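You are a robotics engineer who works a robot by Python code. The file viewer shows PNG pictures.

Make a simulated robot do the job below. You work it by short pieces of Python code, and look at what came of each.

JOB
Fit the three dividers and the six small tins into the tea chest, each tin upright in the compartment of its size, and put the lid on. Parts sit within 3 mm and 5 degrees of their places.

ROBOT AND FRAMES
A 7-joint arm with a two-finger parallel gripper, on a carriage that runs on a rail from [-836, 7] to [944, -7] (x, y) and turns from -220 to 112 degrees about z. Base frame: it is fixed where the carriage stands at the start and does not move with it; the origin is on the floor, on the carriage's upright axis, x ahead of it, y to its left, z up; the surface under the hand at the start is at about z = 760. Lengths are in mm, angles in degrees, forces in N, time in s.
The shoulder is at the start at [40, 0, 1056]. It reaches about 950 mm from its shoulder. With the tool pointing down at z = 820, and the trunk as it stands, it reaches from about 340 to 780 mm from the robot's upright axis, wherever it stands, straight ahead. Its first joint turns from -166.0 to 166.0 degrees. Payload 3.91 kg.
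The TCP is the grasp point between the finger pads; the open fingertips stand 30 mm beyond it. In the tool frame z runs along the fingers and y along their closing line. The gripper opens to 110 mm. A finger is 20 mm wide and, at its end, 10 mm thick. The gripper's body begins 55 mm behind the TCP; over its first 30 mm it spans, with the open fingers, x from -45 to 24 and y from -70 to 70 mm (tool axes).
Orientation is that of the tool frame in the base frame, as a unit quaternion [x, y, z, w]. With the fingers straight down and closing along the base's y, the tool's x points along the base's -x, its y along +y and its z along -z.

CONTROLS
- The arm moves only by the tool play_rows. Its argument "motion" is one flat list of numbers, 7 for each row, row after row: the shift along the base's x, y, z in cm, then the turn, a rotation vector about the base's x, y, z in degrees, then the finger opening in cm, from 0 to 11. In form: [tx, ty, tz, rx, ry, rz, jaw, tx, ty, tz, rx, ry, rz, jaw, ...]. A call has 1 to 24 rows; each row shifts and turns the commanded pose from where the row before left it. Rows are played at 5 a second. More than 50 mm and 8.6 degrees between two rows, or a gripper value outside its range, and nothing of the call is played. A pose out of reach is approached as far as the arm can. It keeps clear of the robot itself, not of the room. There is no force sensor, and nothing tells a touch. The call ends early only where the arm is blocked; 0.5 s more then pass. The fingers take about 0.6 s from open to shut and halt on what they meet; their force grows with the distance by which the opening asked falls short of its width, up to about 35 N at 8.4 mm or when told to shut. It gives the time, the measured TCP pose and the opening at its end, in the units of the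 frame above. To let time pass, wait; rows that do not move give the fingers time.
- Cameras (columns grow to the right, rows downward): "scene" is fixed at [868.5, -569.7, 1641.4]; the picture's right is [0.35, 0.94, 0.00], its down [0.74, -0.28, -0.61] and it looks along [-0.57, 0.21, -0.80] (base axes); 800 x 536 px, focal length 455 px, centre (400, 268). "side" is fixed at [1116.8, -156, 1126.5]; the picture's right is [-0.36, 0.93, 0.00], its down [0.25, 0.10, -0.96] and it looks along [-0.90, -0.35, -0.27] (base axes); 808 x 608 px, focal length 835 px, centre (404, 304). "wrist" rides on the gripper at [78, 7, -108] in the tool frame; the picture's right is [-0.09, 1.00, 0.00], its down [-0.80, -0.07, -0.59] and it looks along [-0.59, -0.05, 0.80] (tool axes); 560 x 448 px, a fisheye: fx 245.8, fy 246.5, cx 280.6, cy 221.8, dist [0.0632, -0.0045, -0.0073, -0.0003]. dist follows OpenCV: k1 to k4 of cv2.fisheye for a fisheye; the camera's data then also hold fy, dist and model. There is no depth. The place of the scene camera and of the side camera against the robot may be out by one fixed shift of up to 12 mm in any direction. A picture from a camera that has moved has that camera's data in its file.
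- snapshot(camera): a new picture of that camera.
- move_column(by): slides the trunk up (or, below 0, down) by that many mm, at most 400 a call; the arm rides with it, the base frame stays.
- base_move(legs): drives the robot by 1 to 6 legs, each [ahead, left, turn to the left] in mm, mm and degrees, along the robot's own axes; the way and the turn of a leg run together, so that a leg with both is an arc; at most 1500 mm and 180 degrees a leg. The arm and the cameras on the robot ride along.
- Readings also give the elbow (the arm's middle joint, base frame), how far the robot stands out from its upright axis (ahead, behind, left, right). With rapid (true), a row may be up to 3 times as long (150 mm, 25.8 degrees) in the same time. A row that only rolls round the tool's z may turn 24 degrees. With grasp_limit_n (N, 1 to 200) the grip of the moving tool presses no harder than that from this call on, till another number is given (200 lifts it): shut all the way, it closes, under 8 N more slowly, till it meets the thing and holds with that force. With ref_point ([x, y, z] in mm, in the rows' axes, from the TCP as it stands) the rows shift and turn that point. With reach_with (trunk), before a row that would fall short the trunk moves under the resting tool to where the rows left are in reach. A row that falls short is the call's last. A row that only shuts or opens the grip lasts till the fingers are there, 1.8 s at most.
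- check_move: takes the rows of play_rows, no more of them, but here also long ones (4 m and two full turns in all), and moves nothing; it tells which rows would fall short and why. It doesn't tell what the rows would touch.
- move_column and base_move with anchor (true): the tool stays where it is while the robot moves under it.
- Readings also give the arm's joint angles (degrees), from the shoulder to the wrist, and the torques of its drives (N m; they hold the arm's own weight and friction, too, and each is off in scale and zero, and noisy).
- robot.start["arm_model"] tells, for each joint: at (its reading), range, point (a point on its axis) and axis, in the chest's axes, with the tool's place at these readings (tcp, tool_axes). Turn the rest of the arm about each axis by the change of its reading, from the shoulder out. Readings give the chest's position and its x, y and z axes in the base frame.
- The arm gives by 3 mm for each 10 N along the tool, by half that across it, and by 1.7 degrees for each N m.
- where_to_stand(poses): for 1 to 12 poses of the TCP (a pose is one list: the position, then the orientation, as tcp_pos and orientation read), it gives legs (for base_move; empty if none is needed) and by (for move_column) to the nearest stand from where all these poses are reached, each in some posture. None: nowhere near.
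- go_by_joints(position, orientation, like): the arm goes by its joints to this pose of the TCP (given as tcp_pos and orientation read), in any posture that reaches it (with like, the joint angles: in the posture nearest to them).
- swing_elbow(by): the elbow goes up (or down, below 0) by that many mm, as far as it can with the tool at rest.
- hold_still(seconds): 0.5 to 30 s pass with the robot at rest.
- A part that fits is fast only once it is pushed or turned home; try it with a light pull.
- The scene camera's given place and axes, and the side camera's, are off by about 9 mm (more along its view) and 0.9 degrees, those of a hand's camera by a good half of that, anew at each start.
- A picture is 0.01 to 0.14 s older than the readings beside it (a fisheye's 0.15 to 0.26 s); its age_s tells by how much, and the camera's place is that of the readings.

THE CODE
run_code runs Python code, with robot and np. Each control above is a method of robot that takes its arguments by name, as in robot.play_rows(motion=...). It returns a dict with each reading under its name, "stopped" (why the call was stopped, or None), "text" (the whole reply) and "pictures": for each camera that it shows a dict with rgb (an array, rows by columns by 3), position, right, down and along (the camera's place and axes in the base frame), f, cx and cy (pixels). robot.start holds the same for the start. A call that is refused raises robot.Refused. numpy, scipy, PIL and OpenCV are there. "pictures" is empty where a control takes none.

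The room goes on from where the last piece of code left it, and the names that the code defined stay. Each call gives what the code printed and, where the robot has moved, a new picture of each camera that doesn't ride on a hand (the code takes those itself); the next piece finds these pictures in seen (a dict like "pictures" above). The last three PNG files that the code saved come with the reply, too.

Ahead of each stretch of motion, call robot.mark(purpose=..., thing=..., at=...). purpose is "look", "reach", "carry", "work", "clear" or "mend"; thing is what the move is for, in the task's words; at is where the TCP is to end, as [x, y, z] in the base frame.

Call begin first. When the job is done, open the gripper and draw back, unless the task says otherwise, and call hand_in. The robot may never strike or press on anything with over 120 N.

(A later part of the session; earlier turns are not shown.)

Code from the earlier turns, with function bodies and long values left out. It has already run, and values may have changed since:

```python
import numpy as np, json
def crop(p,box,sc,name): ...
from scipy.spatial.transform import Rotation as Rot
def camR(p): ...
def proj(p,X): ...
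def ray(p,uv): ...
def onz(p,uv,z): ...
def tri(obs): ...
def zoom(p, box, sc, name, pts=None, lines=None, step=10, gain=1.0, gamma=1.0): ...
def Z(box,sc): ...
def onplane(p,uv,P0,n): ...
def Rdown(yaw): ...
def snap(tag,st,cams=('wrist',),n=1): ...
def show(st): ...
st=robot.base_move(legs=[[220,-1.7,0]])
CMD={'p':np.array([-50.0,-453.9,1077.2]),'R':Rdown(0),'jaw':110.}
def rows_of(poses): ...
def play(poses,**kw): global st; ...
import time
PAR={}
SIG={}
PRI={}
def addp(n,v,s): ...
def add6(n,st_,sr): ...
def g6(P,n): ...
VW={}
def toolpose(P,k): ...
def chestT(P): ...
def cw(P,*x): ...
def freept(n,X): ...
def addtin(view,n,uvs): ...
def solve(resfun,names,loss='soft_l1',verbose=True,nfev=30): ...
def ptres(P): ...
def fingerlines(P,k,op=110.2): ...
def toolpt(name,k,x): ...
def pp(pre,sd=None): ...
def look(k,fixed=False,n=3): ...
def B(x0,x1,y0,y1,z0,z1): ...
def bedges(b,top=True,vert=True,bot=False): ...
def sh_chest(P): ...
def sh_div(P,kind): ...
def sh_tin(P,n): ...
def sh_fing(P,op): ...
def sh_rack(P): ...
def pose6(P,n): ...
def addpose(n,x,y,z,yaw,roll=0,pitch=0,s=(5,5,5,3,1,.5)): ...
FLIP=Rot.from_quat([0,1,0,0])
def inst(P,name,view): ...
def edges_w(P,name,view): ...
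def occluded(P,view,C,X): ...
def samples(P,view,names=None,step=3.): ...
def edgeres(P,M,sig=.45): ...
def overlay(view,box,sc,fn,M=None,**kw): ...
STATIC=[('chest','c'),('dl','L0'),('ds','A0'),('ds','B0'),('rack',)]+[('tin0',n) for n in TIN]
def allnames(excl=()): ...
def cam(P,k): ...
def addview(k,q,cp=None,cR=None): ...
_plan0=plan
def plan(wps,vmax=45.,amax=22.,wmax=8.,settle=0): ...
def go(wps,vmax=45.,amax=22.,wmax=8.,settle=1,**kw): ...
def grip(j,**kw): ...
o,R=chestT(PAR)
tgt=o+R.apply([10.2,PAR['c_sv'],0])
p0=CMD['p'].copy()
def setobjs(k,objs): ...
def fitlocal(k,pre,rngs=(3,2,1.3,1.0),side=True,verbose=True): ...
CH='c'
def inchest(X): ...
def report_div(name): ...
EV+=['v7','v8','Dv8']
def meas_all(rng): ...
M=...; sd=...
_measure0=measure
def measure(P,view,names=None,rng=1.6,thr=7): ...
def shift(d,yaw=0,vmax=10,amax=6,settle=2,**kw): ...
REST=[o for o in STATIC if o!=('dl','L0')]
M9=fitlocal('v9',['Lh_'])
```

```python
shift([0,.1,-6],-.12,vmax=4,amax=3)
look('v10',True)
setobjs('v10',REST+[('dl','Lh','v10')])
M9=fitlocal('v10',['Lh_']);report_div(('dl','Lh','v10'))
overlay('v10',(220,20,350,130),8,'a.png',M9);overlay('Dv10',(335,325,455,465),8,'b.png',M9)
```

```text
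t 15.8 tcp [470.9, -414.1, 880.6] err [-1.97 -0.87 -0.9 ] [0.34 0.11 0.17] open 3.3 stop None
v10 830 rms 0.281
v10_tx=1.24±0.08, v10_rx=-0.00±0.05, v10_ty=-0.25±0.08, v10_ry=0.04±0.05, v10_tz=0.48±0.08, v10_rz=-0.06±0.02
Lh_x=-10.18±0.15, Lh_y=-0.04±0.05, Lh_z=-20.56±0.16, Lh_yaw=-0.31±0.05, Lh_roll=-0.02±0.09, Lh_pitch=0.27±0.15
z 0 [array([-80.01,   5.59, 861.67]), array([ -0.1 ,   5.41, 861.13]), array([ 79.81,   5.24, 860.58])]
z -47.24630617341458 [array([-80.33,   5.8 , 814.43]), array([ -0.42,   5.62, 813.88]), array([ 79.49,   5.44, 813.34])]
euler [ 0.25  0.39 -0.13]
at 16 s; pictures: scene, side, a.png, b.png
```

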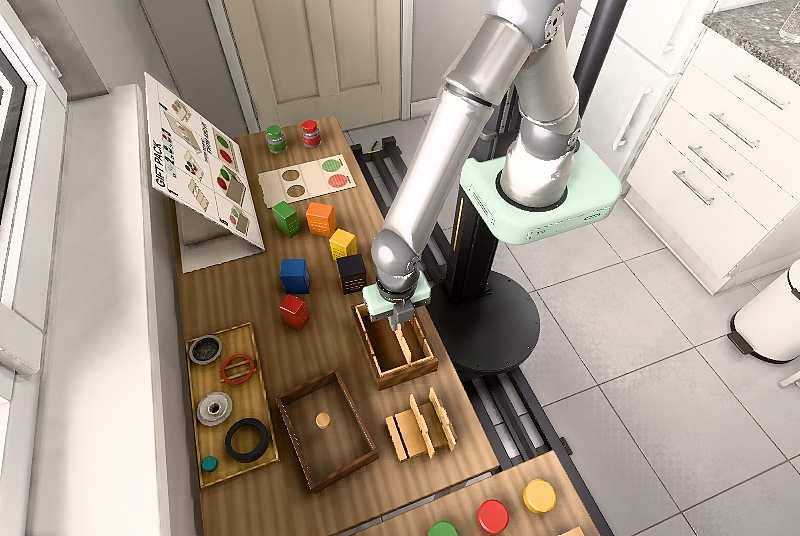

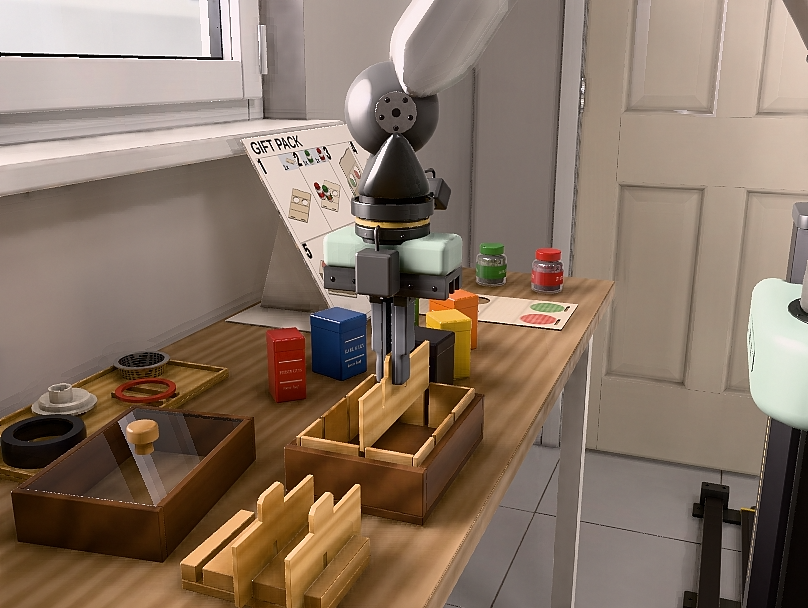

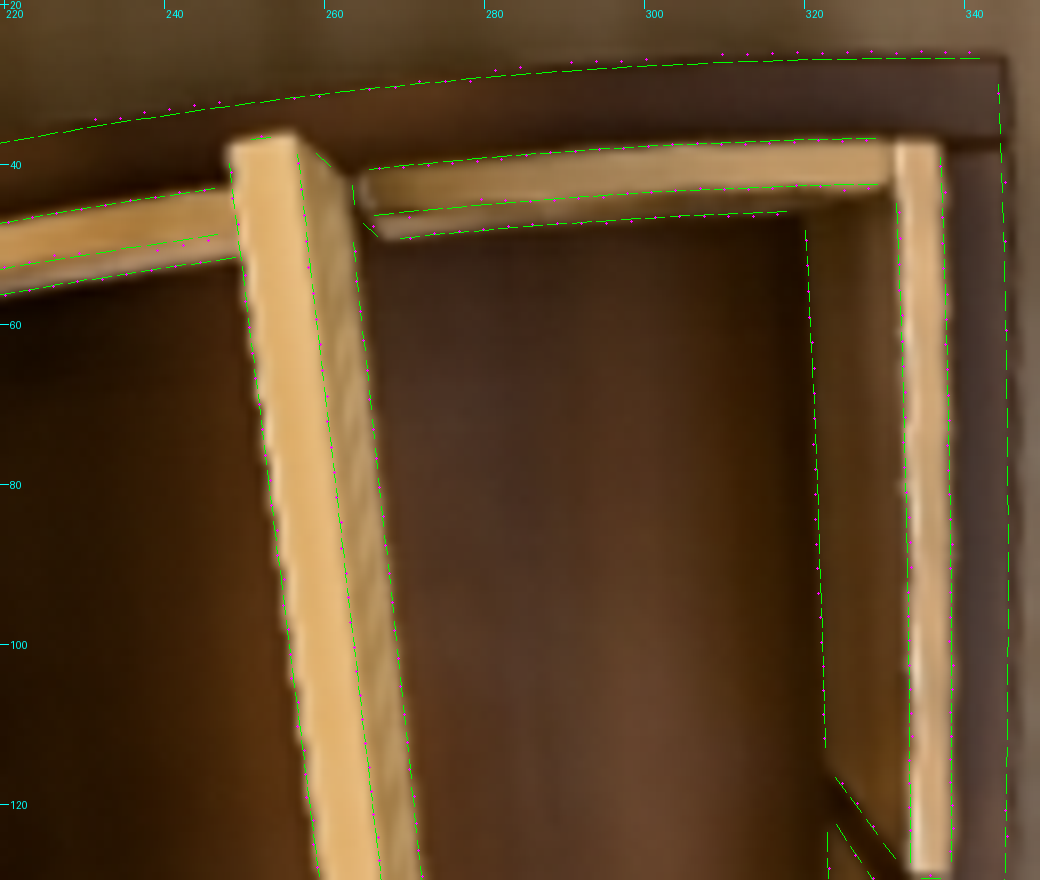

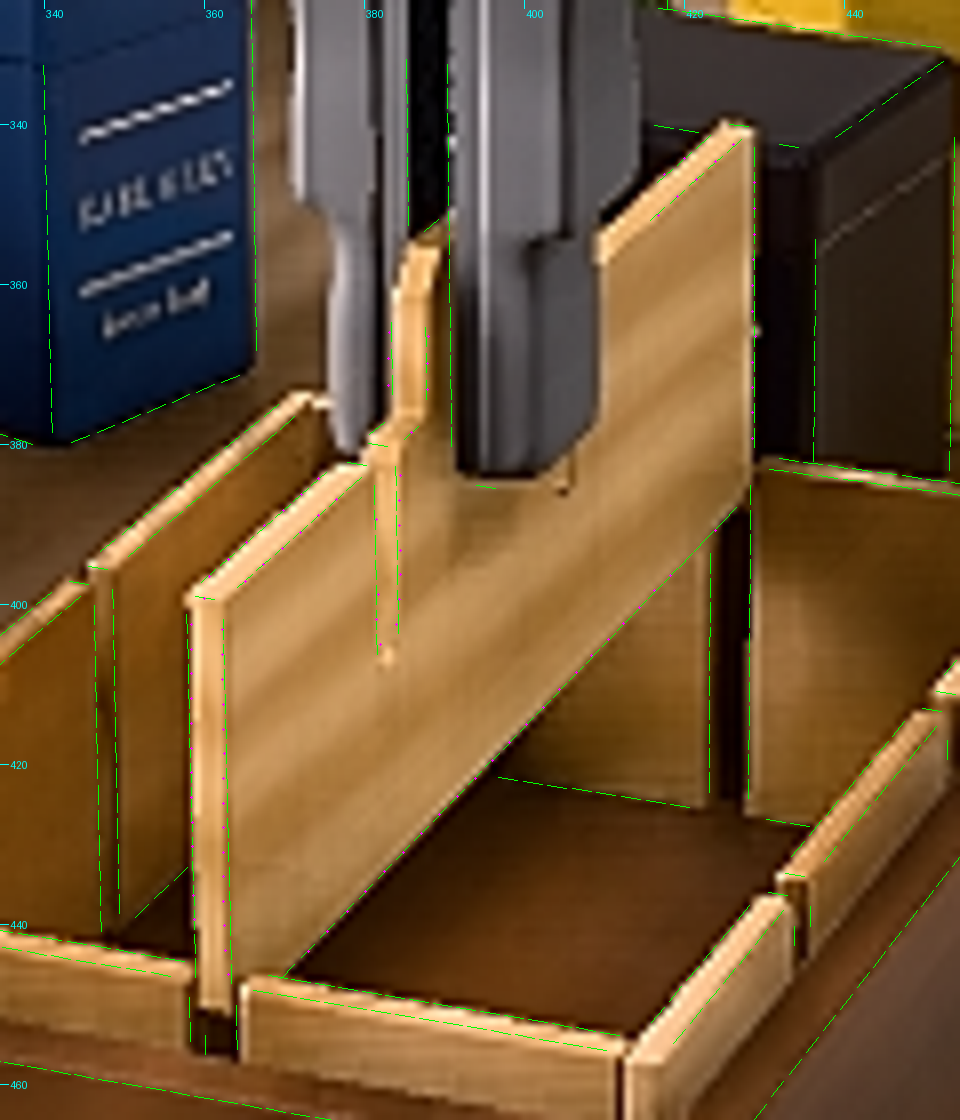

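```python
shift([.5,.2,-11],0,vmax=6,amax=4,settle=1)
look('v11',True); setobjs('v11',REST+[('dl','Lh','v11')])
M9=fitlocal('v11',['Lh_'],verbose=False);report_div(('dl','Lh','v11'))
_,(o,R)=inst(PAR,('dl','Lh','v11'),None); e=R.as_euler('xyz',degrees=True); zb_=o[2]-PAR['d_h']
if zb_<805 and abs(e[1])<1:
    shift([0,0,PAR['c_zf']-zb_-.3],0,vmax=10,amax=5)
    look('v12',True); setobjs('v12',REST+[('dl','Lh','v12')])
    M9=fitlocal('v12',['Lh_']);report_div(('dl','Lh','v12'))
    overlay('v12',(160,0,400,270),4,'a.png',M9);overlay('Dv12',(275,340,495,530),5,'b.png',M9)
print(st['joint torques'])
```

```text
t 16.7 tcp [472.4, -413.1, 870.5] err [-0.97 -0.07  0.  ] [0.23 0.23 0.17] open 3.3 stop None
z 0 [array([-79.22,   5.68, 851.12]), array([  0.68,   5.52, 850.24]), array([ 80.59,   5.36, 849.37])]
z -47.24630617341458 [array([-79.74,   5.81, 803.87]), array([  0.17,   5.65, 803.  ]), array([ 80.08,   5.49, 802.13])]
euler [ 0.16  0.63 -0.12]
t 18.2 tcp [471.8, -413.0, 838.8] err [-1.57  0.03 -0.32] [0.   0.11 0.29] open 3.3 stop None
v12 832 rms 0.245
v12_tx=1.47±0.04, v12_rx=-0.04±0.05, v12_ty=-0.38±0.05, v12_ry=-0.02±0.05, v12_tz=1.39±0.06, v12_rz=-0.08±0.02
Lh_x=-10.14±0.17, Lh_y=-0.09±0.06, Lh_z=-20.93±0.16, Lh_yaw=-0.29±0.07, Lh_roll=-0.09±0.09, Lh_pitch=0.49±0.15
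z 0 [array([-79.47,   5.71, 820.32]), array([  0.43,   5.87, 819.57]), array([ 80.34,   6.02, 818.83])]
z -47.24630617341458 [array([-79.91,   5.74, 773.07]), array([ -0.  ,   5.89, 772.33]), array([ 79.9 ,   6.04, 771.59])]
euler [0.03 0.53 0.11]
[-0.17, -23.35, 0.06, -3.63, 0.0, 0.01, 0.06]
at 18 s; pictures: scene, side, a.png, b.png
```

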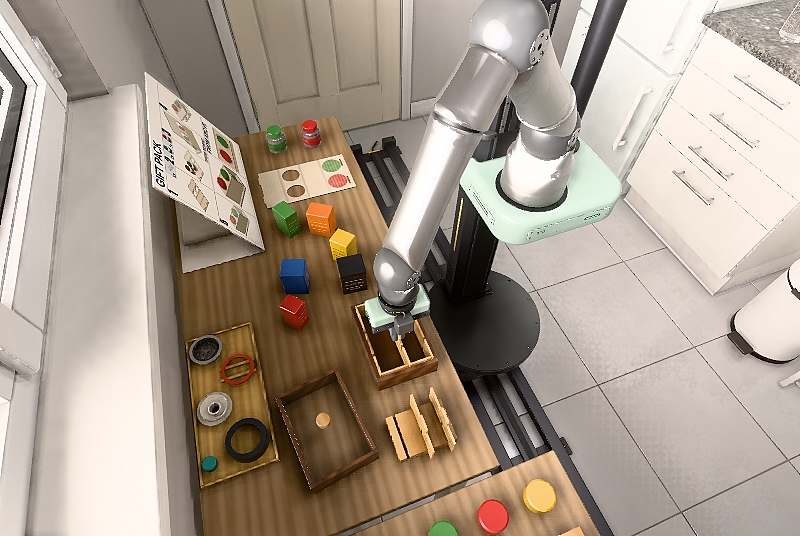

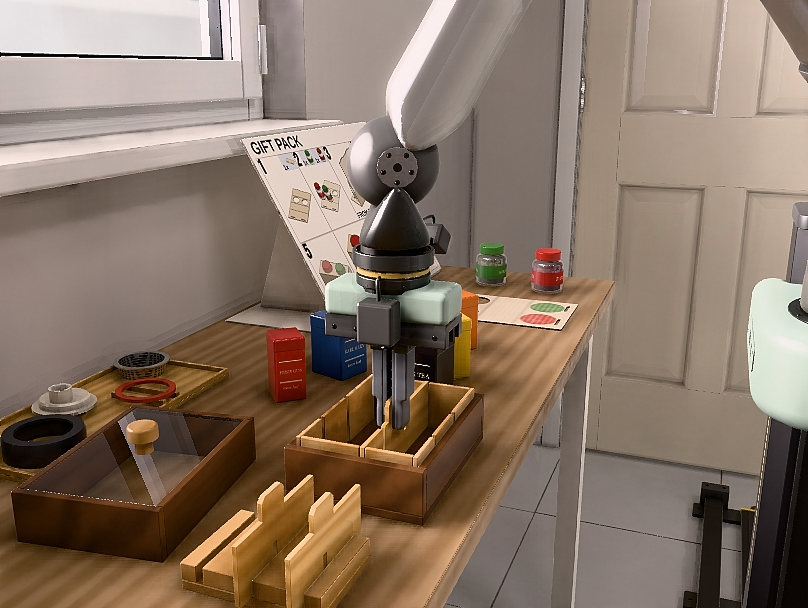

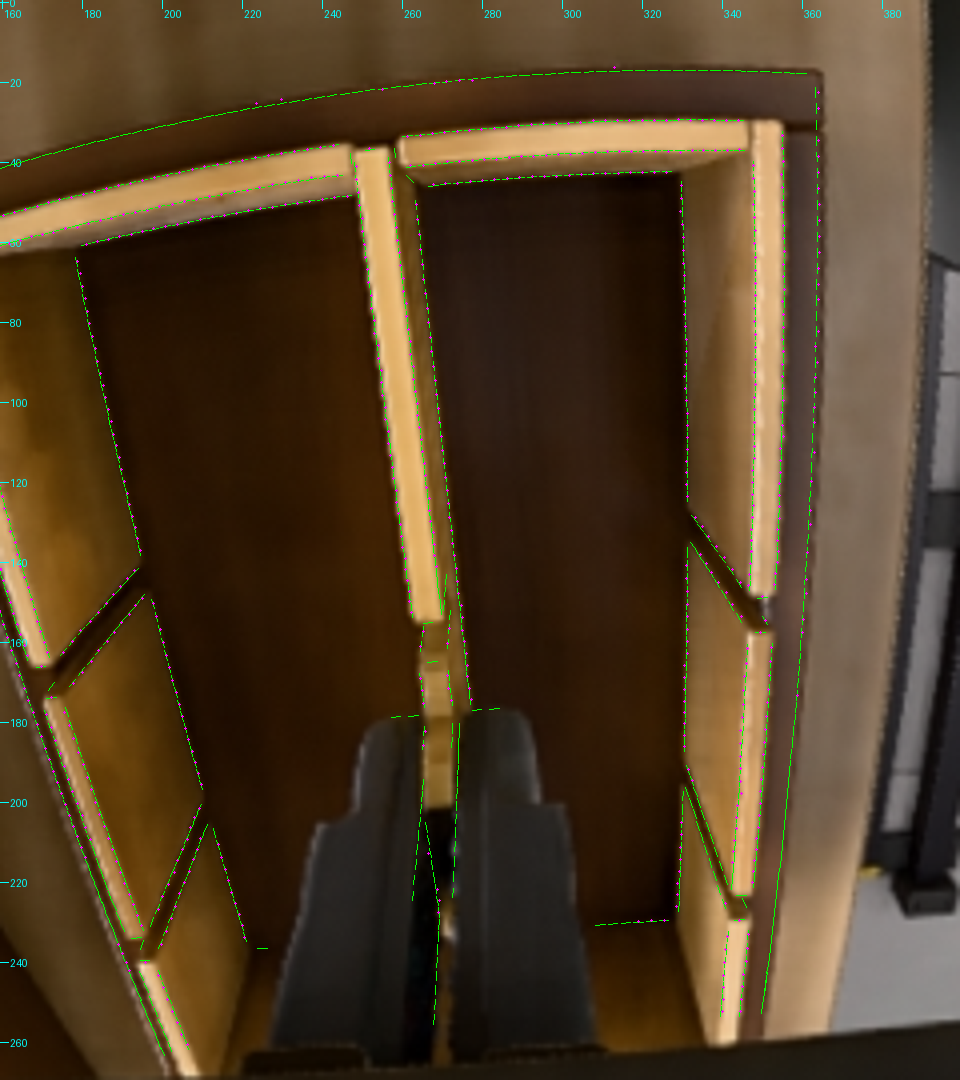

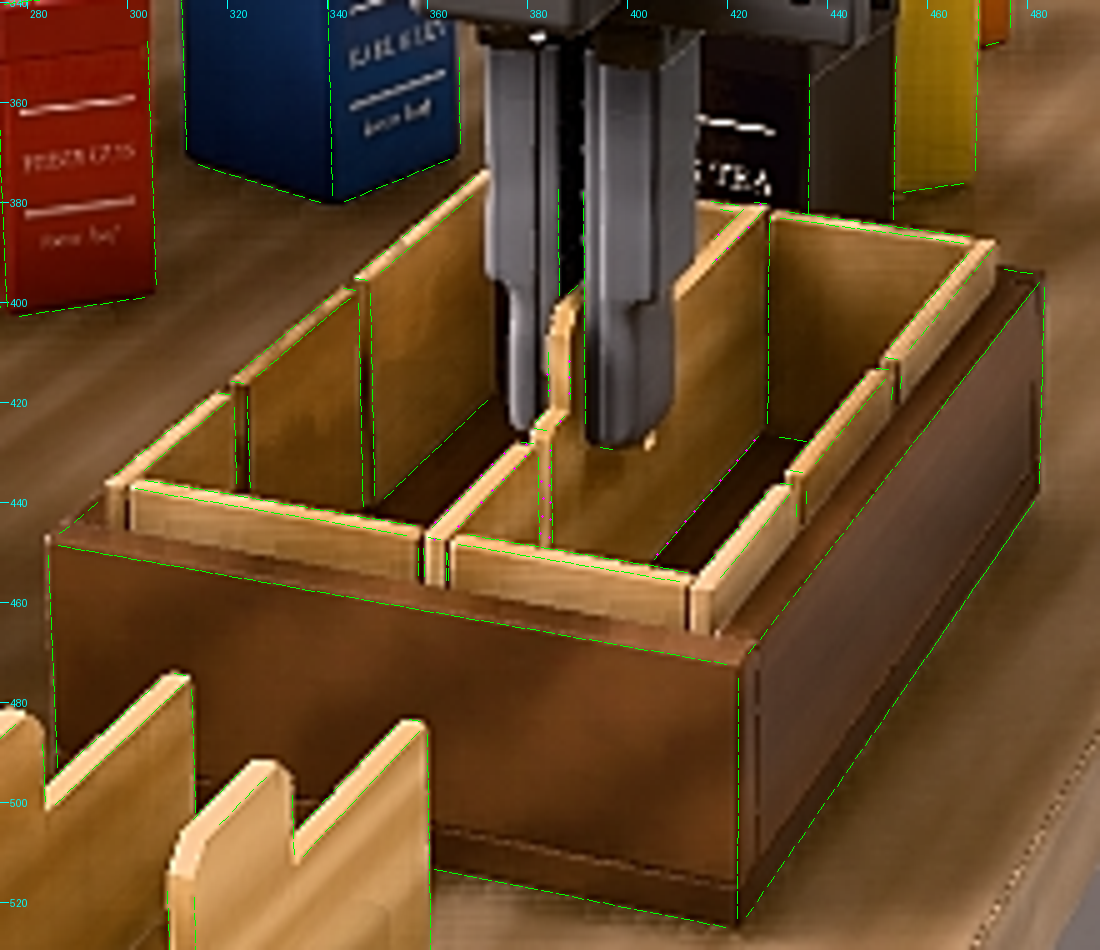

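```python
robot.mark(purpose='clear',thing='long divider',at=[float(CMD['p'][0]),float(CMD['p'][1]),880.])
grip(26)
def divgrip(n):
    o,R=pose6(PAR,n); g=o+R.apply([-10.2,0,19]); return g
g=divgrip('A0')+[.8,.3,0]; print(g)
robot.mark(purpose='reach',thing='first short divider',at=[float(x) for x in g])
p0=CMD['p'].copy()
go([(p0+[0,0,30],None,None),(p0+[18,-2,46],None,None),(g+[-25,3,50],Rdown(PAR['A0_yaw']),None),(g+[0,0,36],None,None),(g,None,None)],vmax=38,amax=12,settle=2)
look('v13',True)
_,(o,R)=inst(PAR,('dl','Lh','v12'),None)
addpose('L1',o[0],o[1],PAR['c_zf']+PAR['d_h'],PAR['c_yaw'],s=(1,1,1,.5,1,.3))
REST=REST+[('dl','L1')]
setobjs('v13',REST)
M9=fitlocal('v13',[])
o,R=pose6(PAR,'A0');tp,tR=toolpose(PAR,'v13');print(tp-CMD['p'],(tR*FLIP).as_euler('xyz',degrees=True),'rel',R.inv().apply(tp-o))
overlay('v13',(180,0,420,270),4,'a.png',M9)
```

```text
t 18.8 tcp [471.7, -413.0, 838.7] err [-1.67  0.03 -0.42] [ 0.11  0.11 -0.28] open 26.5 stop None
[ 640.83 -434.16  835.31]
t 21.2 tcp [639.7, -433.6, 835.8] err [-1.13  0.56  0.49] [ 0.12  0.23 -0.03] open 26.5 stop None
v13 407 rms 0.341
v13_tx=-0.71±0.04, v13_rx=-0.07±0.06, v13_ty=-1.73±0.04, v13_ry=0.10±0.06, v13_tz=-0.44±0.13, v13_rz=-0.10±0.03
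[-1.36 -1.78  0.17] [ 0.1   0.18 -1.04] rel [-10.73  -1.5   19.16]
at 21 s; pictures: scene, side, a.png
```

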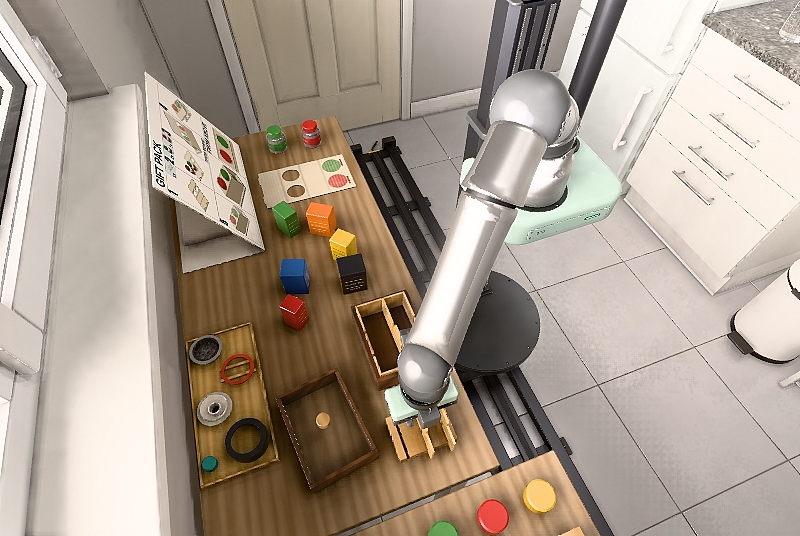

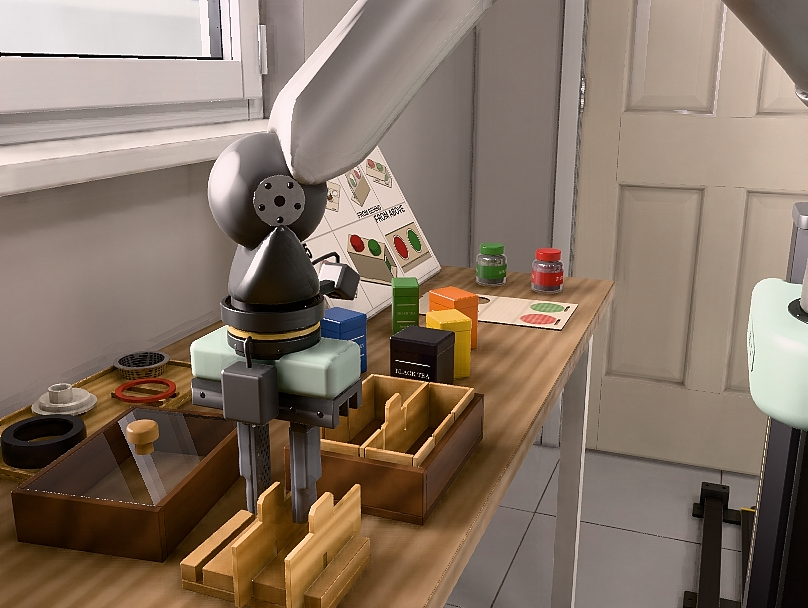

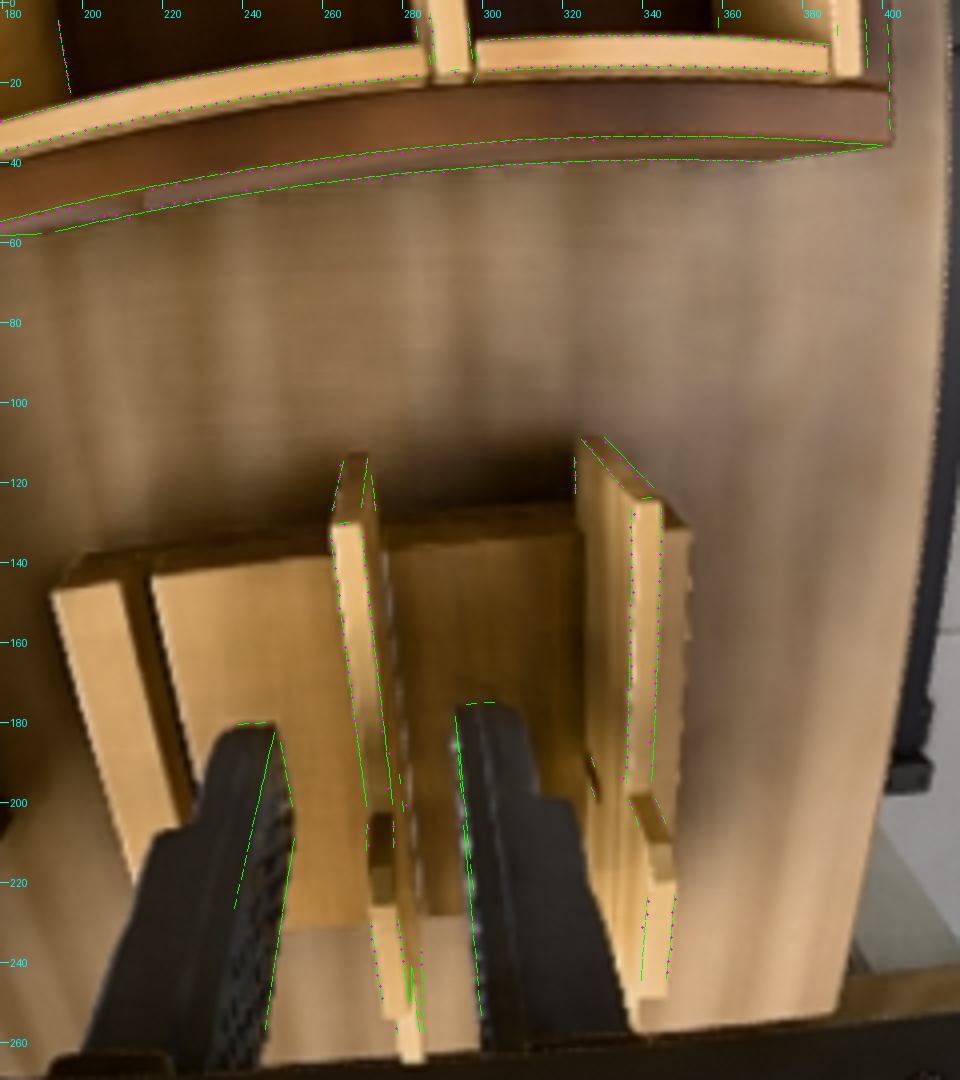

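```python
p=CMD['p']+[0,1.3,0]
play([(p,CMD['R'],26),(p,CMD['R'],0)])
def chestpt(u,v,z):
    (bx,E),(o,R)=inst(PAR,('chest',CH),None); return o+R.apply([u,v,z])
def carry_short(slot,off,what):
    tgt=chestpt(slot,off,0); tgt[2]=PAR['c_zt']+6+PAR['d_h']+19.8
    robot.mark(purpose='carry',thing=what,at=[float(tgt[0]),float(tgt[1]),838.5])
    p0=CMD['p'].copy(); y0=PAR['A0_yaw']; y1=PAR[CH+'_yaw']+90.1
    top=912
    a=np.array([p0[0]-6,p0[1],top-4]); b=np.array([tgt[0]+2,tgt[1],top])
    wps=[(p0+[0,0,50],None,None),(a,Rdown(y0+4),None),((a+b)/2+[0,0,6],Rdown((y0+y1)/2),None),(b,Rdown(y1),None),(tgt,None,None)]
    return go(wps,vmax=36,amax=12,wmax=8.3,settle=2)
carry_short(PAR['c_s1'],-10.7,'first short divider')
print(st['joint angles'])
look('v14',True)
addpose('Ah',10.7,0,-19.8,-.1,s=(2,1,2,.7,.7,1))
REST=[o for o in REST if o!=('ds','A0')]
setobjs('v14',REST+[('ds','Ah','v14')])
M9=fitlocal('v14',['Ah_','L1_']);report_div(('ds','Ah','v14'));report_div(('dl','L1'));print(toolpose(PAR,'v14')[0]-CMD['p'])
overlay('v14',(140,60,400,270),4.3,'a.png',M9);overlay('Dv14',(315,310,485,470),6.5,'b.png',M9)
```

```text
t 21.9 tcp [638.9, -432.5, 835.7] err [-1.93  0.36  0.39] [ 0.12  0.23 -0.03] open 3.1 stop None
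t 25.6 tcp [445.7, -430.3, 891.6] err [-1.27 -0.2  -0.15] [-0.   -0.16 -0.05] open 3.1 stop None
[82.6, 31.5, 19.6, 113.7, -16.6, 37.2, -141.9]
v14 770 rms 0.4
v14_tx=1.82±0.10, v14_rx=0.24±0.05, v14_ty=-0.27±0.08, v14_ry=0.40±0.04, v14_tz=0.45±0.09, v14_rz=0.11±0.02
Ah_x=10.95±0.16, Ah_y=-0.06±0.11, Ah_z=-19.67±0.16, Ah_yaw=-0.14±0.16, Ah_roll=-0.07±0.14, Ah_pitch=0.48±0.20
L1_x=462.84±0.18, L1_y=-413.65±0.07, L1_z=818.86±0.11, L1_yaw=-0.39±0.08, L1_roll=-0.06±0.30, L1_pitch=0.20±0.11
z 0 [array([-14.49, -54.18, 873.24]), array([-14.58,  -0.31, 872.96]), array([-14.67,  53.57, 872.68])]
z -47.24630617341458 [array([-14.73, -54.43, 826.  ]), array([-14.82,  -0.55, 825.72]), array([-14.91,  53.32, 825.44])]
euler [ 0.29  0.3  90.09]
z 0 [array([-79.53,   5.78, 819.14]), array([  0.39,   5.87, 818.86]), array([ 80.3 ,   5.96, 818.57])]
z -47.24630617341458 [array([-79.69,   5.73, 771.9 ]), array([  0.22,   5.82, 771.61]), array([ 80.13,   5.91, 771.33])]
euler [-0.06  0.2   0.06]
[ 0.88 -0.63  0.85]
at 26 s; pictures: scene, side, a.png, b.png
```

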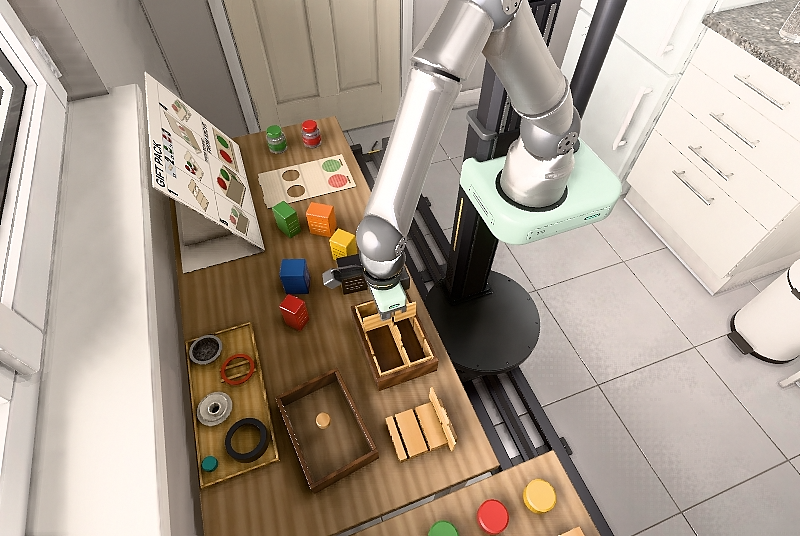

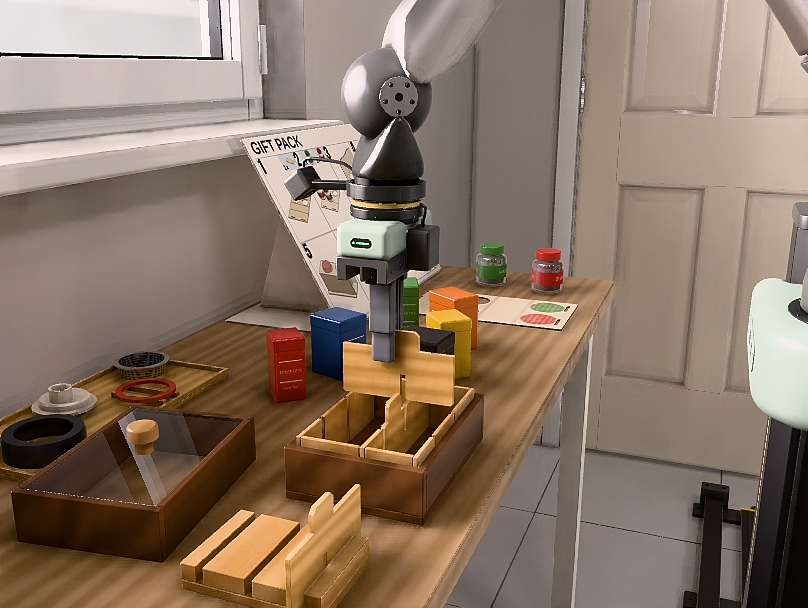

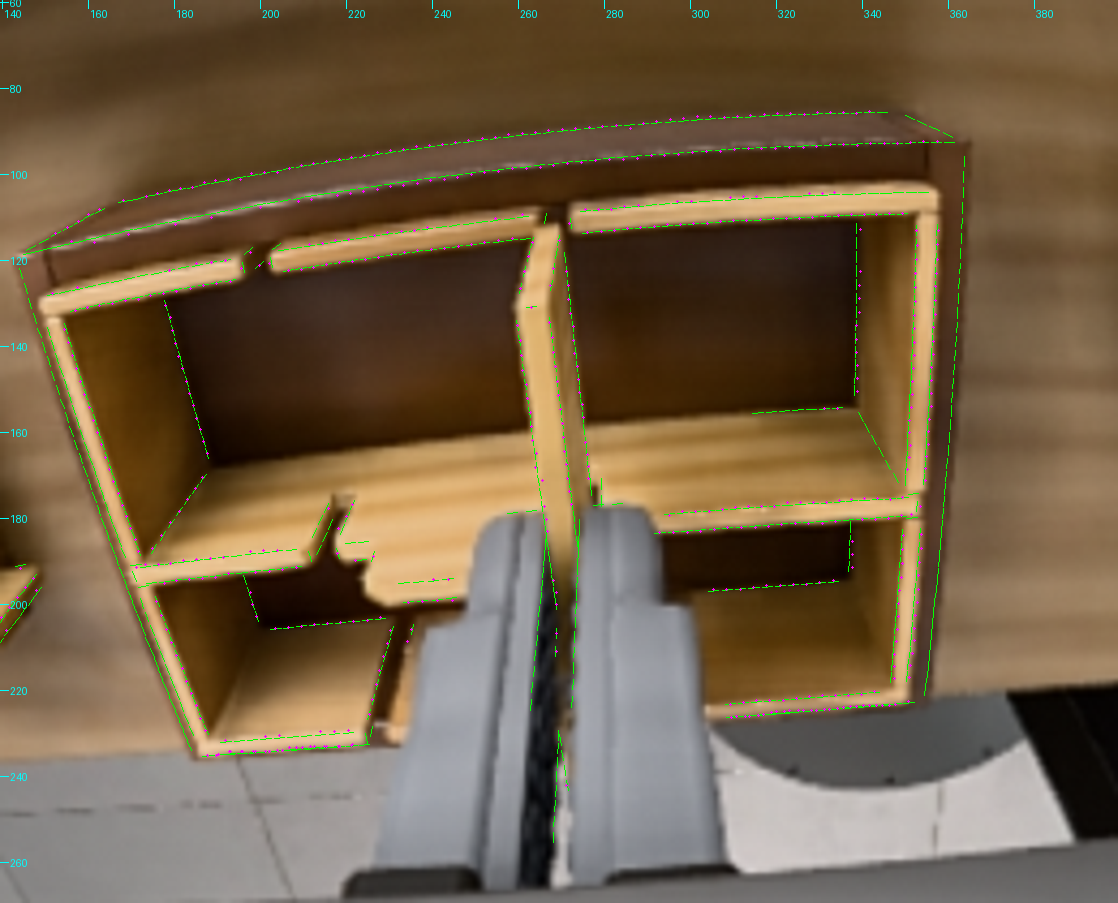

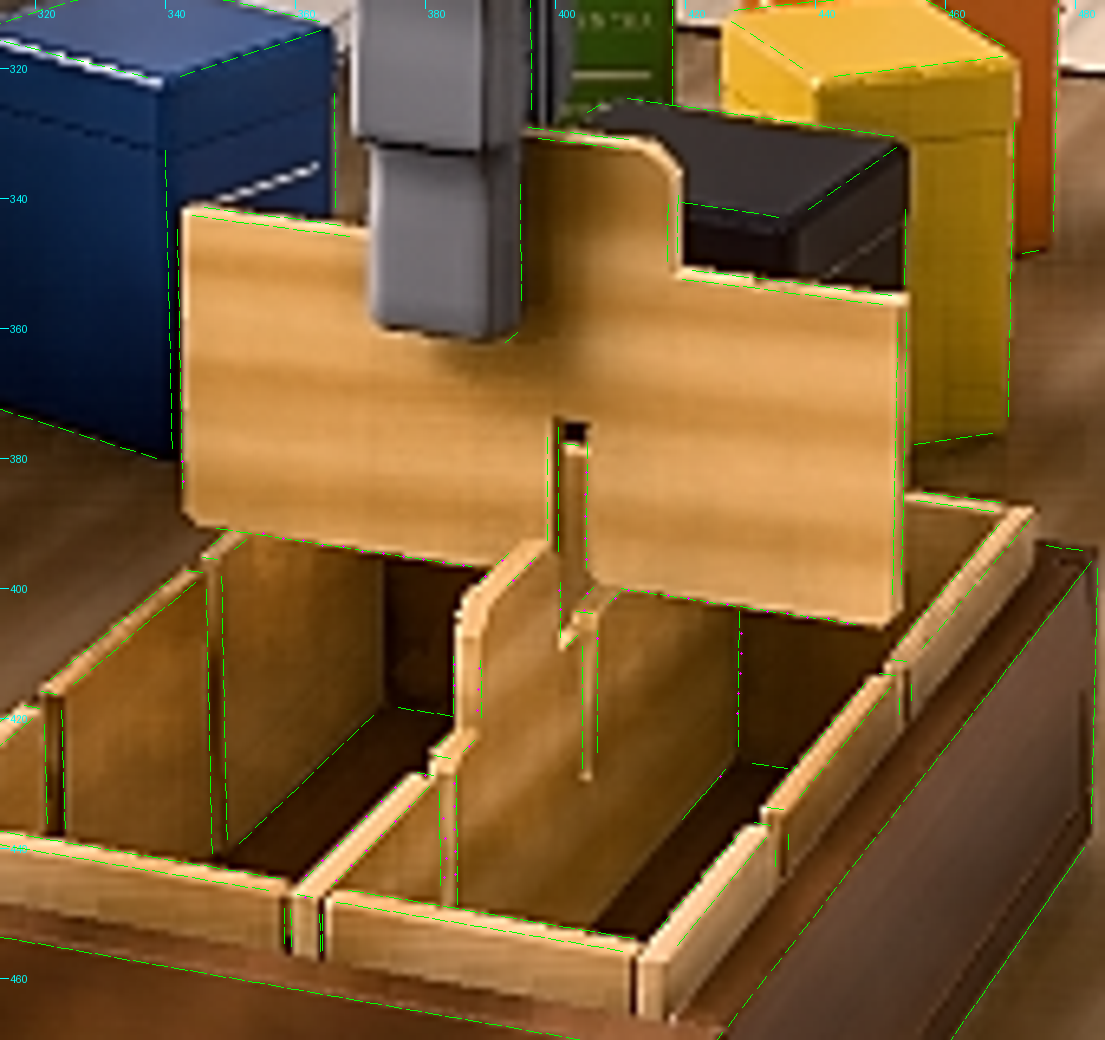

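```python
EV+=['v12','v13','v14','Dv14','Dv12']
def meas_all(rng):
    M=[]
    for v in EV:
        nm=None
        if v[0]=='D' and v!='D0': nm=[o for o in VW[v]['objs'] if o[0]=='fing' or len(o)>2]
        if v in('v7','v13'): nm=[o for o in VW[v]['objs'] if o[0]!='fing']
        M+=measure(PAR,v,nm,rng=rng)
    return M
for k in VW:
    if VW[k]['cam']=='wrist':
        for a in 'xyz': SIG[k+'_t'+a]=.9; SIG[k+'_r'+a]=.15
def globalfit(rngs=(1.6,1.1)):
    ex=tuple(k+'_' for k in VW if VW[k]['cam']=='wrist' and k not in EV)
    for rng in rngs:
        M=meas_all(rng)
        sd=solve(lambda P:np.r_[edgeres(P,M,.7),ptres(P)],allnames(ex),nfev=4)
    for v in EV:
        mm=[m for m in M if m['view']==v]
        if mm: print(v,round((edgeres(PAR,mm)*.45).std(),2),end='; ')
    print(); return M,sd
t=time.time();M,sd=globalfit();print(time.time()-t)
for k in ['wi','si_','mount','side','v14','c_','z0','L1','Lh','Ah','B0','d','t_','f_']: pp(k,sd)
report_div(('ds','Ah','v14'));report_div(('dl','L1'));print(toolpose(PAR,'v14')[0]-CMD['p'])
overlay('v14',(140,80,370,245),5,'a.png',M);overlay('Dv14',(335,330,465,425),8,'b.png',M)
```

```text
v1 0.3; v2 0.31; v3 0.31; v4 0.36; v5 0.27; v6 0.31; D0 0.35; D5 0.31; Dv6 0.22; v7 0.25; v8 0.28; Dv8 0.32; v12 0.25; v13 0.26; v14 0.3; Dv14 0.14; Dv12 0.32; 
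53.20520281791687
wi_f=-0.62±0.33, wi_a=0.10±0.15, wi_cx=0.75±0.53, wi_cy=-0.04±0.60, wi_k=0.00±0.00
si_f=1.90±2.24
mount_tx=0.05±0.15, mount_rx=-0.35±0.11, mount_ty=5.33±0.13, mount_ry=-0.60±0.12, mount_tz=1.22±0.41, mount_rz=0.18±0.08
side_tx=2.24±1.91, side_rx=-0.10±0.05, side_ty=-3.38±1.11, side_ry=0.03±0.04, side_tz=-9.28±0.93, side_rz=-0.69±0.06
v14_tx=1.27±0.32, v14_rx=0.24±0.08, v14_ty=-0.36±0.29, v14_ry=0.21±0.07, v14_tz=0.02±0.30, v14_rz=0.03±0.05
c_x=461.91±0.29, c_y=-419.39±0.28, c_yaw=-0.35±0.06, c_a=80.92±0.10, c_b=54.73±0.07, c_t=3.68±0.02, c_zt=818.10±0.40, c_zf=771.00±0.43, c_s1=-15.37±0.08, c_s2=37.38±0.10, c_sv=5.94±0.08, c_w=5.34±0.09, c_A=88.92±0.11, c_B=61.81±0.08, c_zw=809.60±0.40
z0=762.55±0.43
L1_x=462.43±0.32, L1_y=-413.76±0.33, L1_z=818.72±0.52, L1_yaw=-0.40±0.14, L1_roll=0.07±0.19, L1_pitch=0.07±0.24
Lh_x=-9.69±0.18, Lh_y=-0.11±0.06, Lh_z=-21.23±0.34, Lh_yaw=-0.19±0.07, Lh_roll=0.03±0.09, Lh_pitch=0.12±0.13
Ah_x=11.31±0.23, Ah_y=-0.15±0.16, Ah_z=-19.82±0.41, Ah_yaw=-0.24±0.22, Ah_roll=0.08±0.18, Ah_pitch=0.36±0.25
B0_x=651.16±0.39, B0_y=-394.62±0.34, B0_z=815.86±0.42, B0_yaw=-0.97±0.09, B0_roll=-0.05±0.17, B0_pitch=0.13±0.11
dl_l=80.34±0.14, dl_tc=10.89±0.23, dl_n1=-15.64±0.22, dl_n2=37.74±0.18, ds_l=54.09±0.12, ds_tc=5.62±0.17, ds_n=5.68±0.20, d_h=47.07±0.19, d_t=4.02±0.03, d_tw=14.83±0.13, d_th=17.87±0.12, d_nw=5.82±0.20
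t_z=834.83±0.43, t_h=72.60±0.21, t_e=0.28±0.06
f_w=9.88±0.04, f_z=29.86±0.28, f_o=0.63±0.04, f_t=10.00±0.01
z 0 [array([-14.64, -54.24, 872.56]), array([-14.46,  -0.15, 872.39]), array([-14.28,  53.94, 872.22])]
z -47.074356813667464 [array([-14.85, -54.38, 825.48]), array([-14.66,  -0.29, 825.31]), array([-14.48,  53.8 , 825.14])]
euler [ 0.25  0.18 89.81]
z 0 [array([-79.85,   5.71, 818.81]), array([  0.49,   5.63, 818.72]), array([ 80.83,   5.55, 818.62])]
z -47.074356813667464 [array([-79.9 ,   5.76, 771.74]), array([  0.44,   5.68, 771.64]), array([ 80.77,   5.6 , 771.55])]
euler [ 0.07  0.07 -0.06]
[ 0.33 -0.72  0.42]
at 26 s; pictures: a.png, b.png
```

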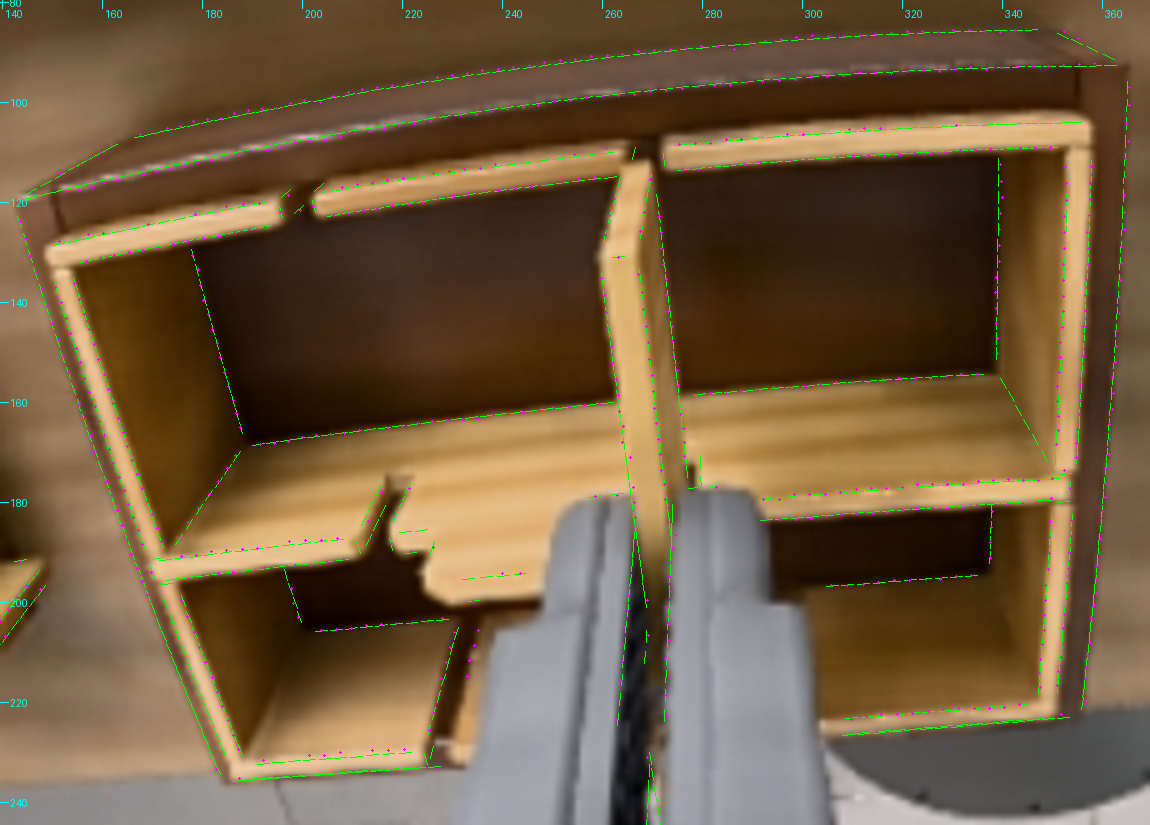

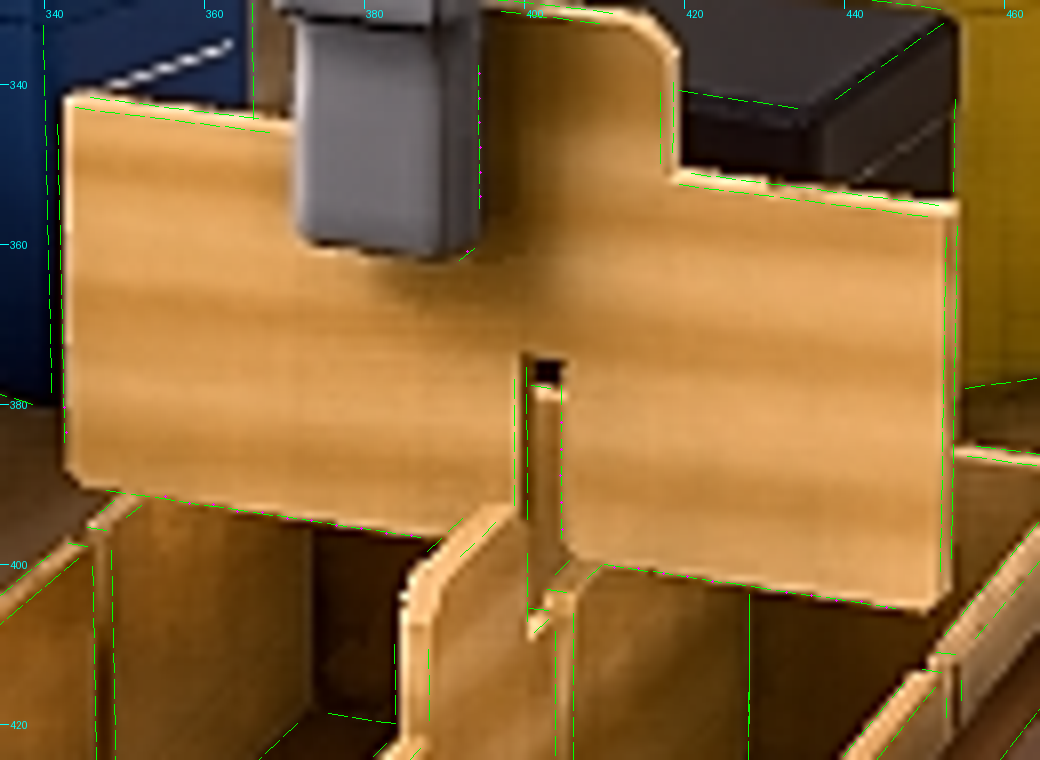

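```python
NV=[15]
def lookfit(objs_fn,pre,fixed=True,verbose=False):
    k='v%d'%NV[0];NV[0]+=1; look(k,fixed); 
    for a in 'xyz': SIG[k+'_t'+a]=.9; SIG[k+'_r'+a]=.15
    setobjs(k,objs_fn(k)); M=fitlocal(k,pre,verbose=verbose); return k,M
def diverr(name,slot):
    _,(o,R)=inst(PAR,name,None); l=PAR['ds_l']; h=PAR['d_h']
    a,b=[inchest(o+R.apply([x,0,-h])) for x in(-l,l)]; c=(a+b)/2
    e=dict(ends=np.array([a[0]-slot,b[0]-slot]),u=c[0]-slot,v=c[1],yaw=np.degrees(np.arctan2(-(b[0]-a[0]),b[1]-a[1])),z=c[2],dz=b[2]-a[2])
    print({k:np.round(v,2) for k,v in e.items()}); return e
for n in('Ah_y','Ah_yaw','Ah_roll'): PRI[n]=PAR['Lh'+n[2:]]; SIG[n]=.12
shift([-.7,.3,-5.5],.15)
k,M9=lookfit(lambda k:REST+[('ds','Ah',k)],['Ah_']); e=diverr(('ds','Ah',k),PAR['c_s1'])
if np.abs(e['ends']).max()<.55:
    shift([-e['u']*.7,-e['v']*.7,-6],0,vmax=4,amax=3)
    k,M9=lookfit(lambda k:REST+[('ds','Ah',k)],['Ah_']); e=diverr(('ds','Ah',k),PAR['c_s1'])
pp('Ah_')
overlay(k,(200,80,330,245),6,'a.png',M9);overlay('D'+k,(335,330,465,435),8,'b.png',M9)
```

```text
t 26.3 tcp [445.4, -428.9, 886.4] err [-0.87  0.9   0.15] [-0.   -0.16 -0.28] open 3.1 stop None
{'ends': array([-0.52, -0.05]), 'u': np.float64(-0.29), 'v': np.float64(0.37), 'yaw': np.float64(-0.25), 'z': np.float64(820.21), 'dz': np.float64(-0.25)}
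t 27.4 tcp [445.1, -429.4, 879.4] err [-1.37  0.66 -0.85] [-0.   -0.16 -0.28] open 3.1 stop None
{'ends': array([-0.33,  0.04]), 'u': np.float64(-0.14), 'v': np.float64(0.1), 'yaw': np.float64(-0.2), 'z': np.float64(813.58), 'dz': np.float64(-0.24)}
Ah_x=11.42, Ah_y=-0.13, Ah_z=-19.94, Ah_yaw=-0.18, Ah_roll=0.04, Ah_pitch=0.29
at 27 s; pictures: scene, side, a.png, b.png
```

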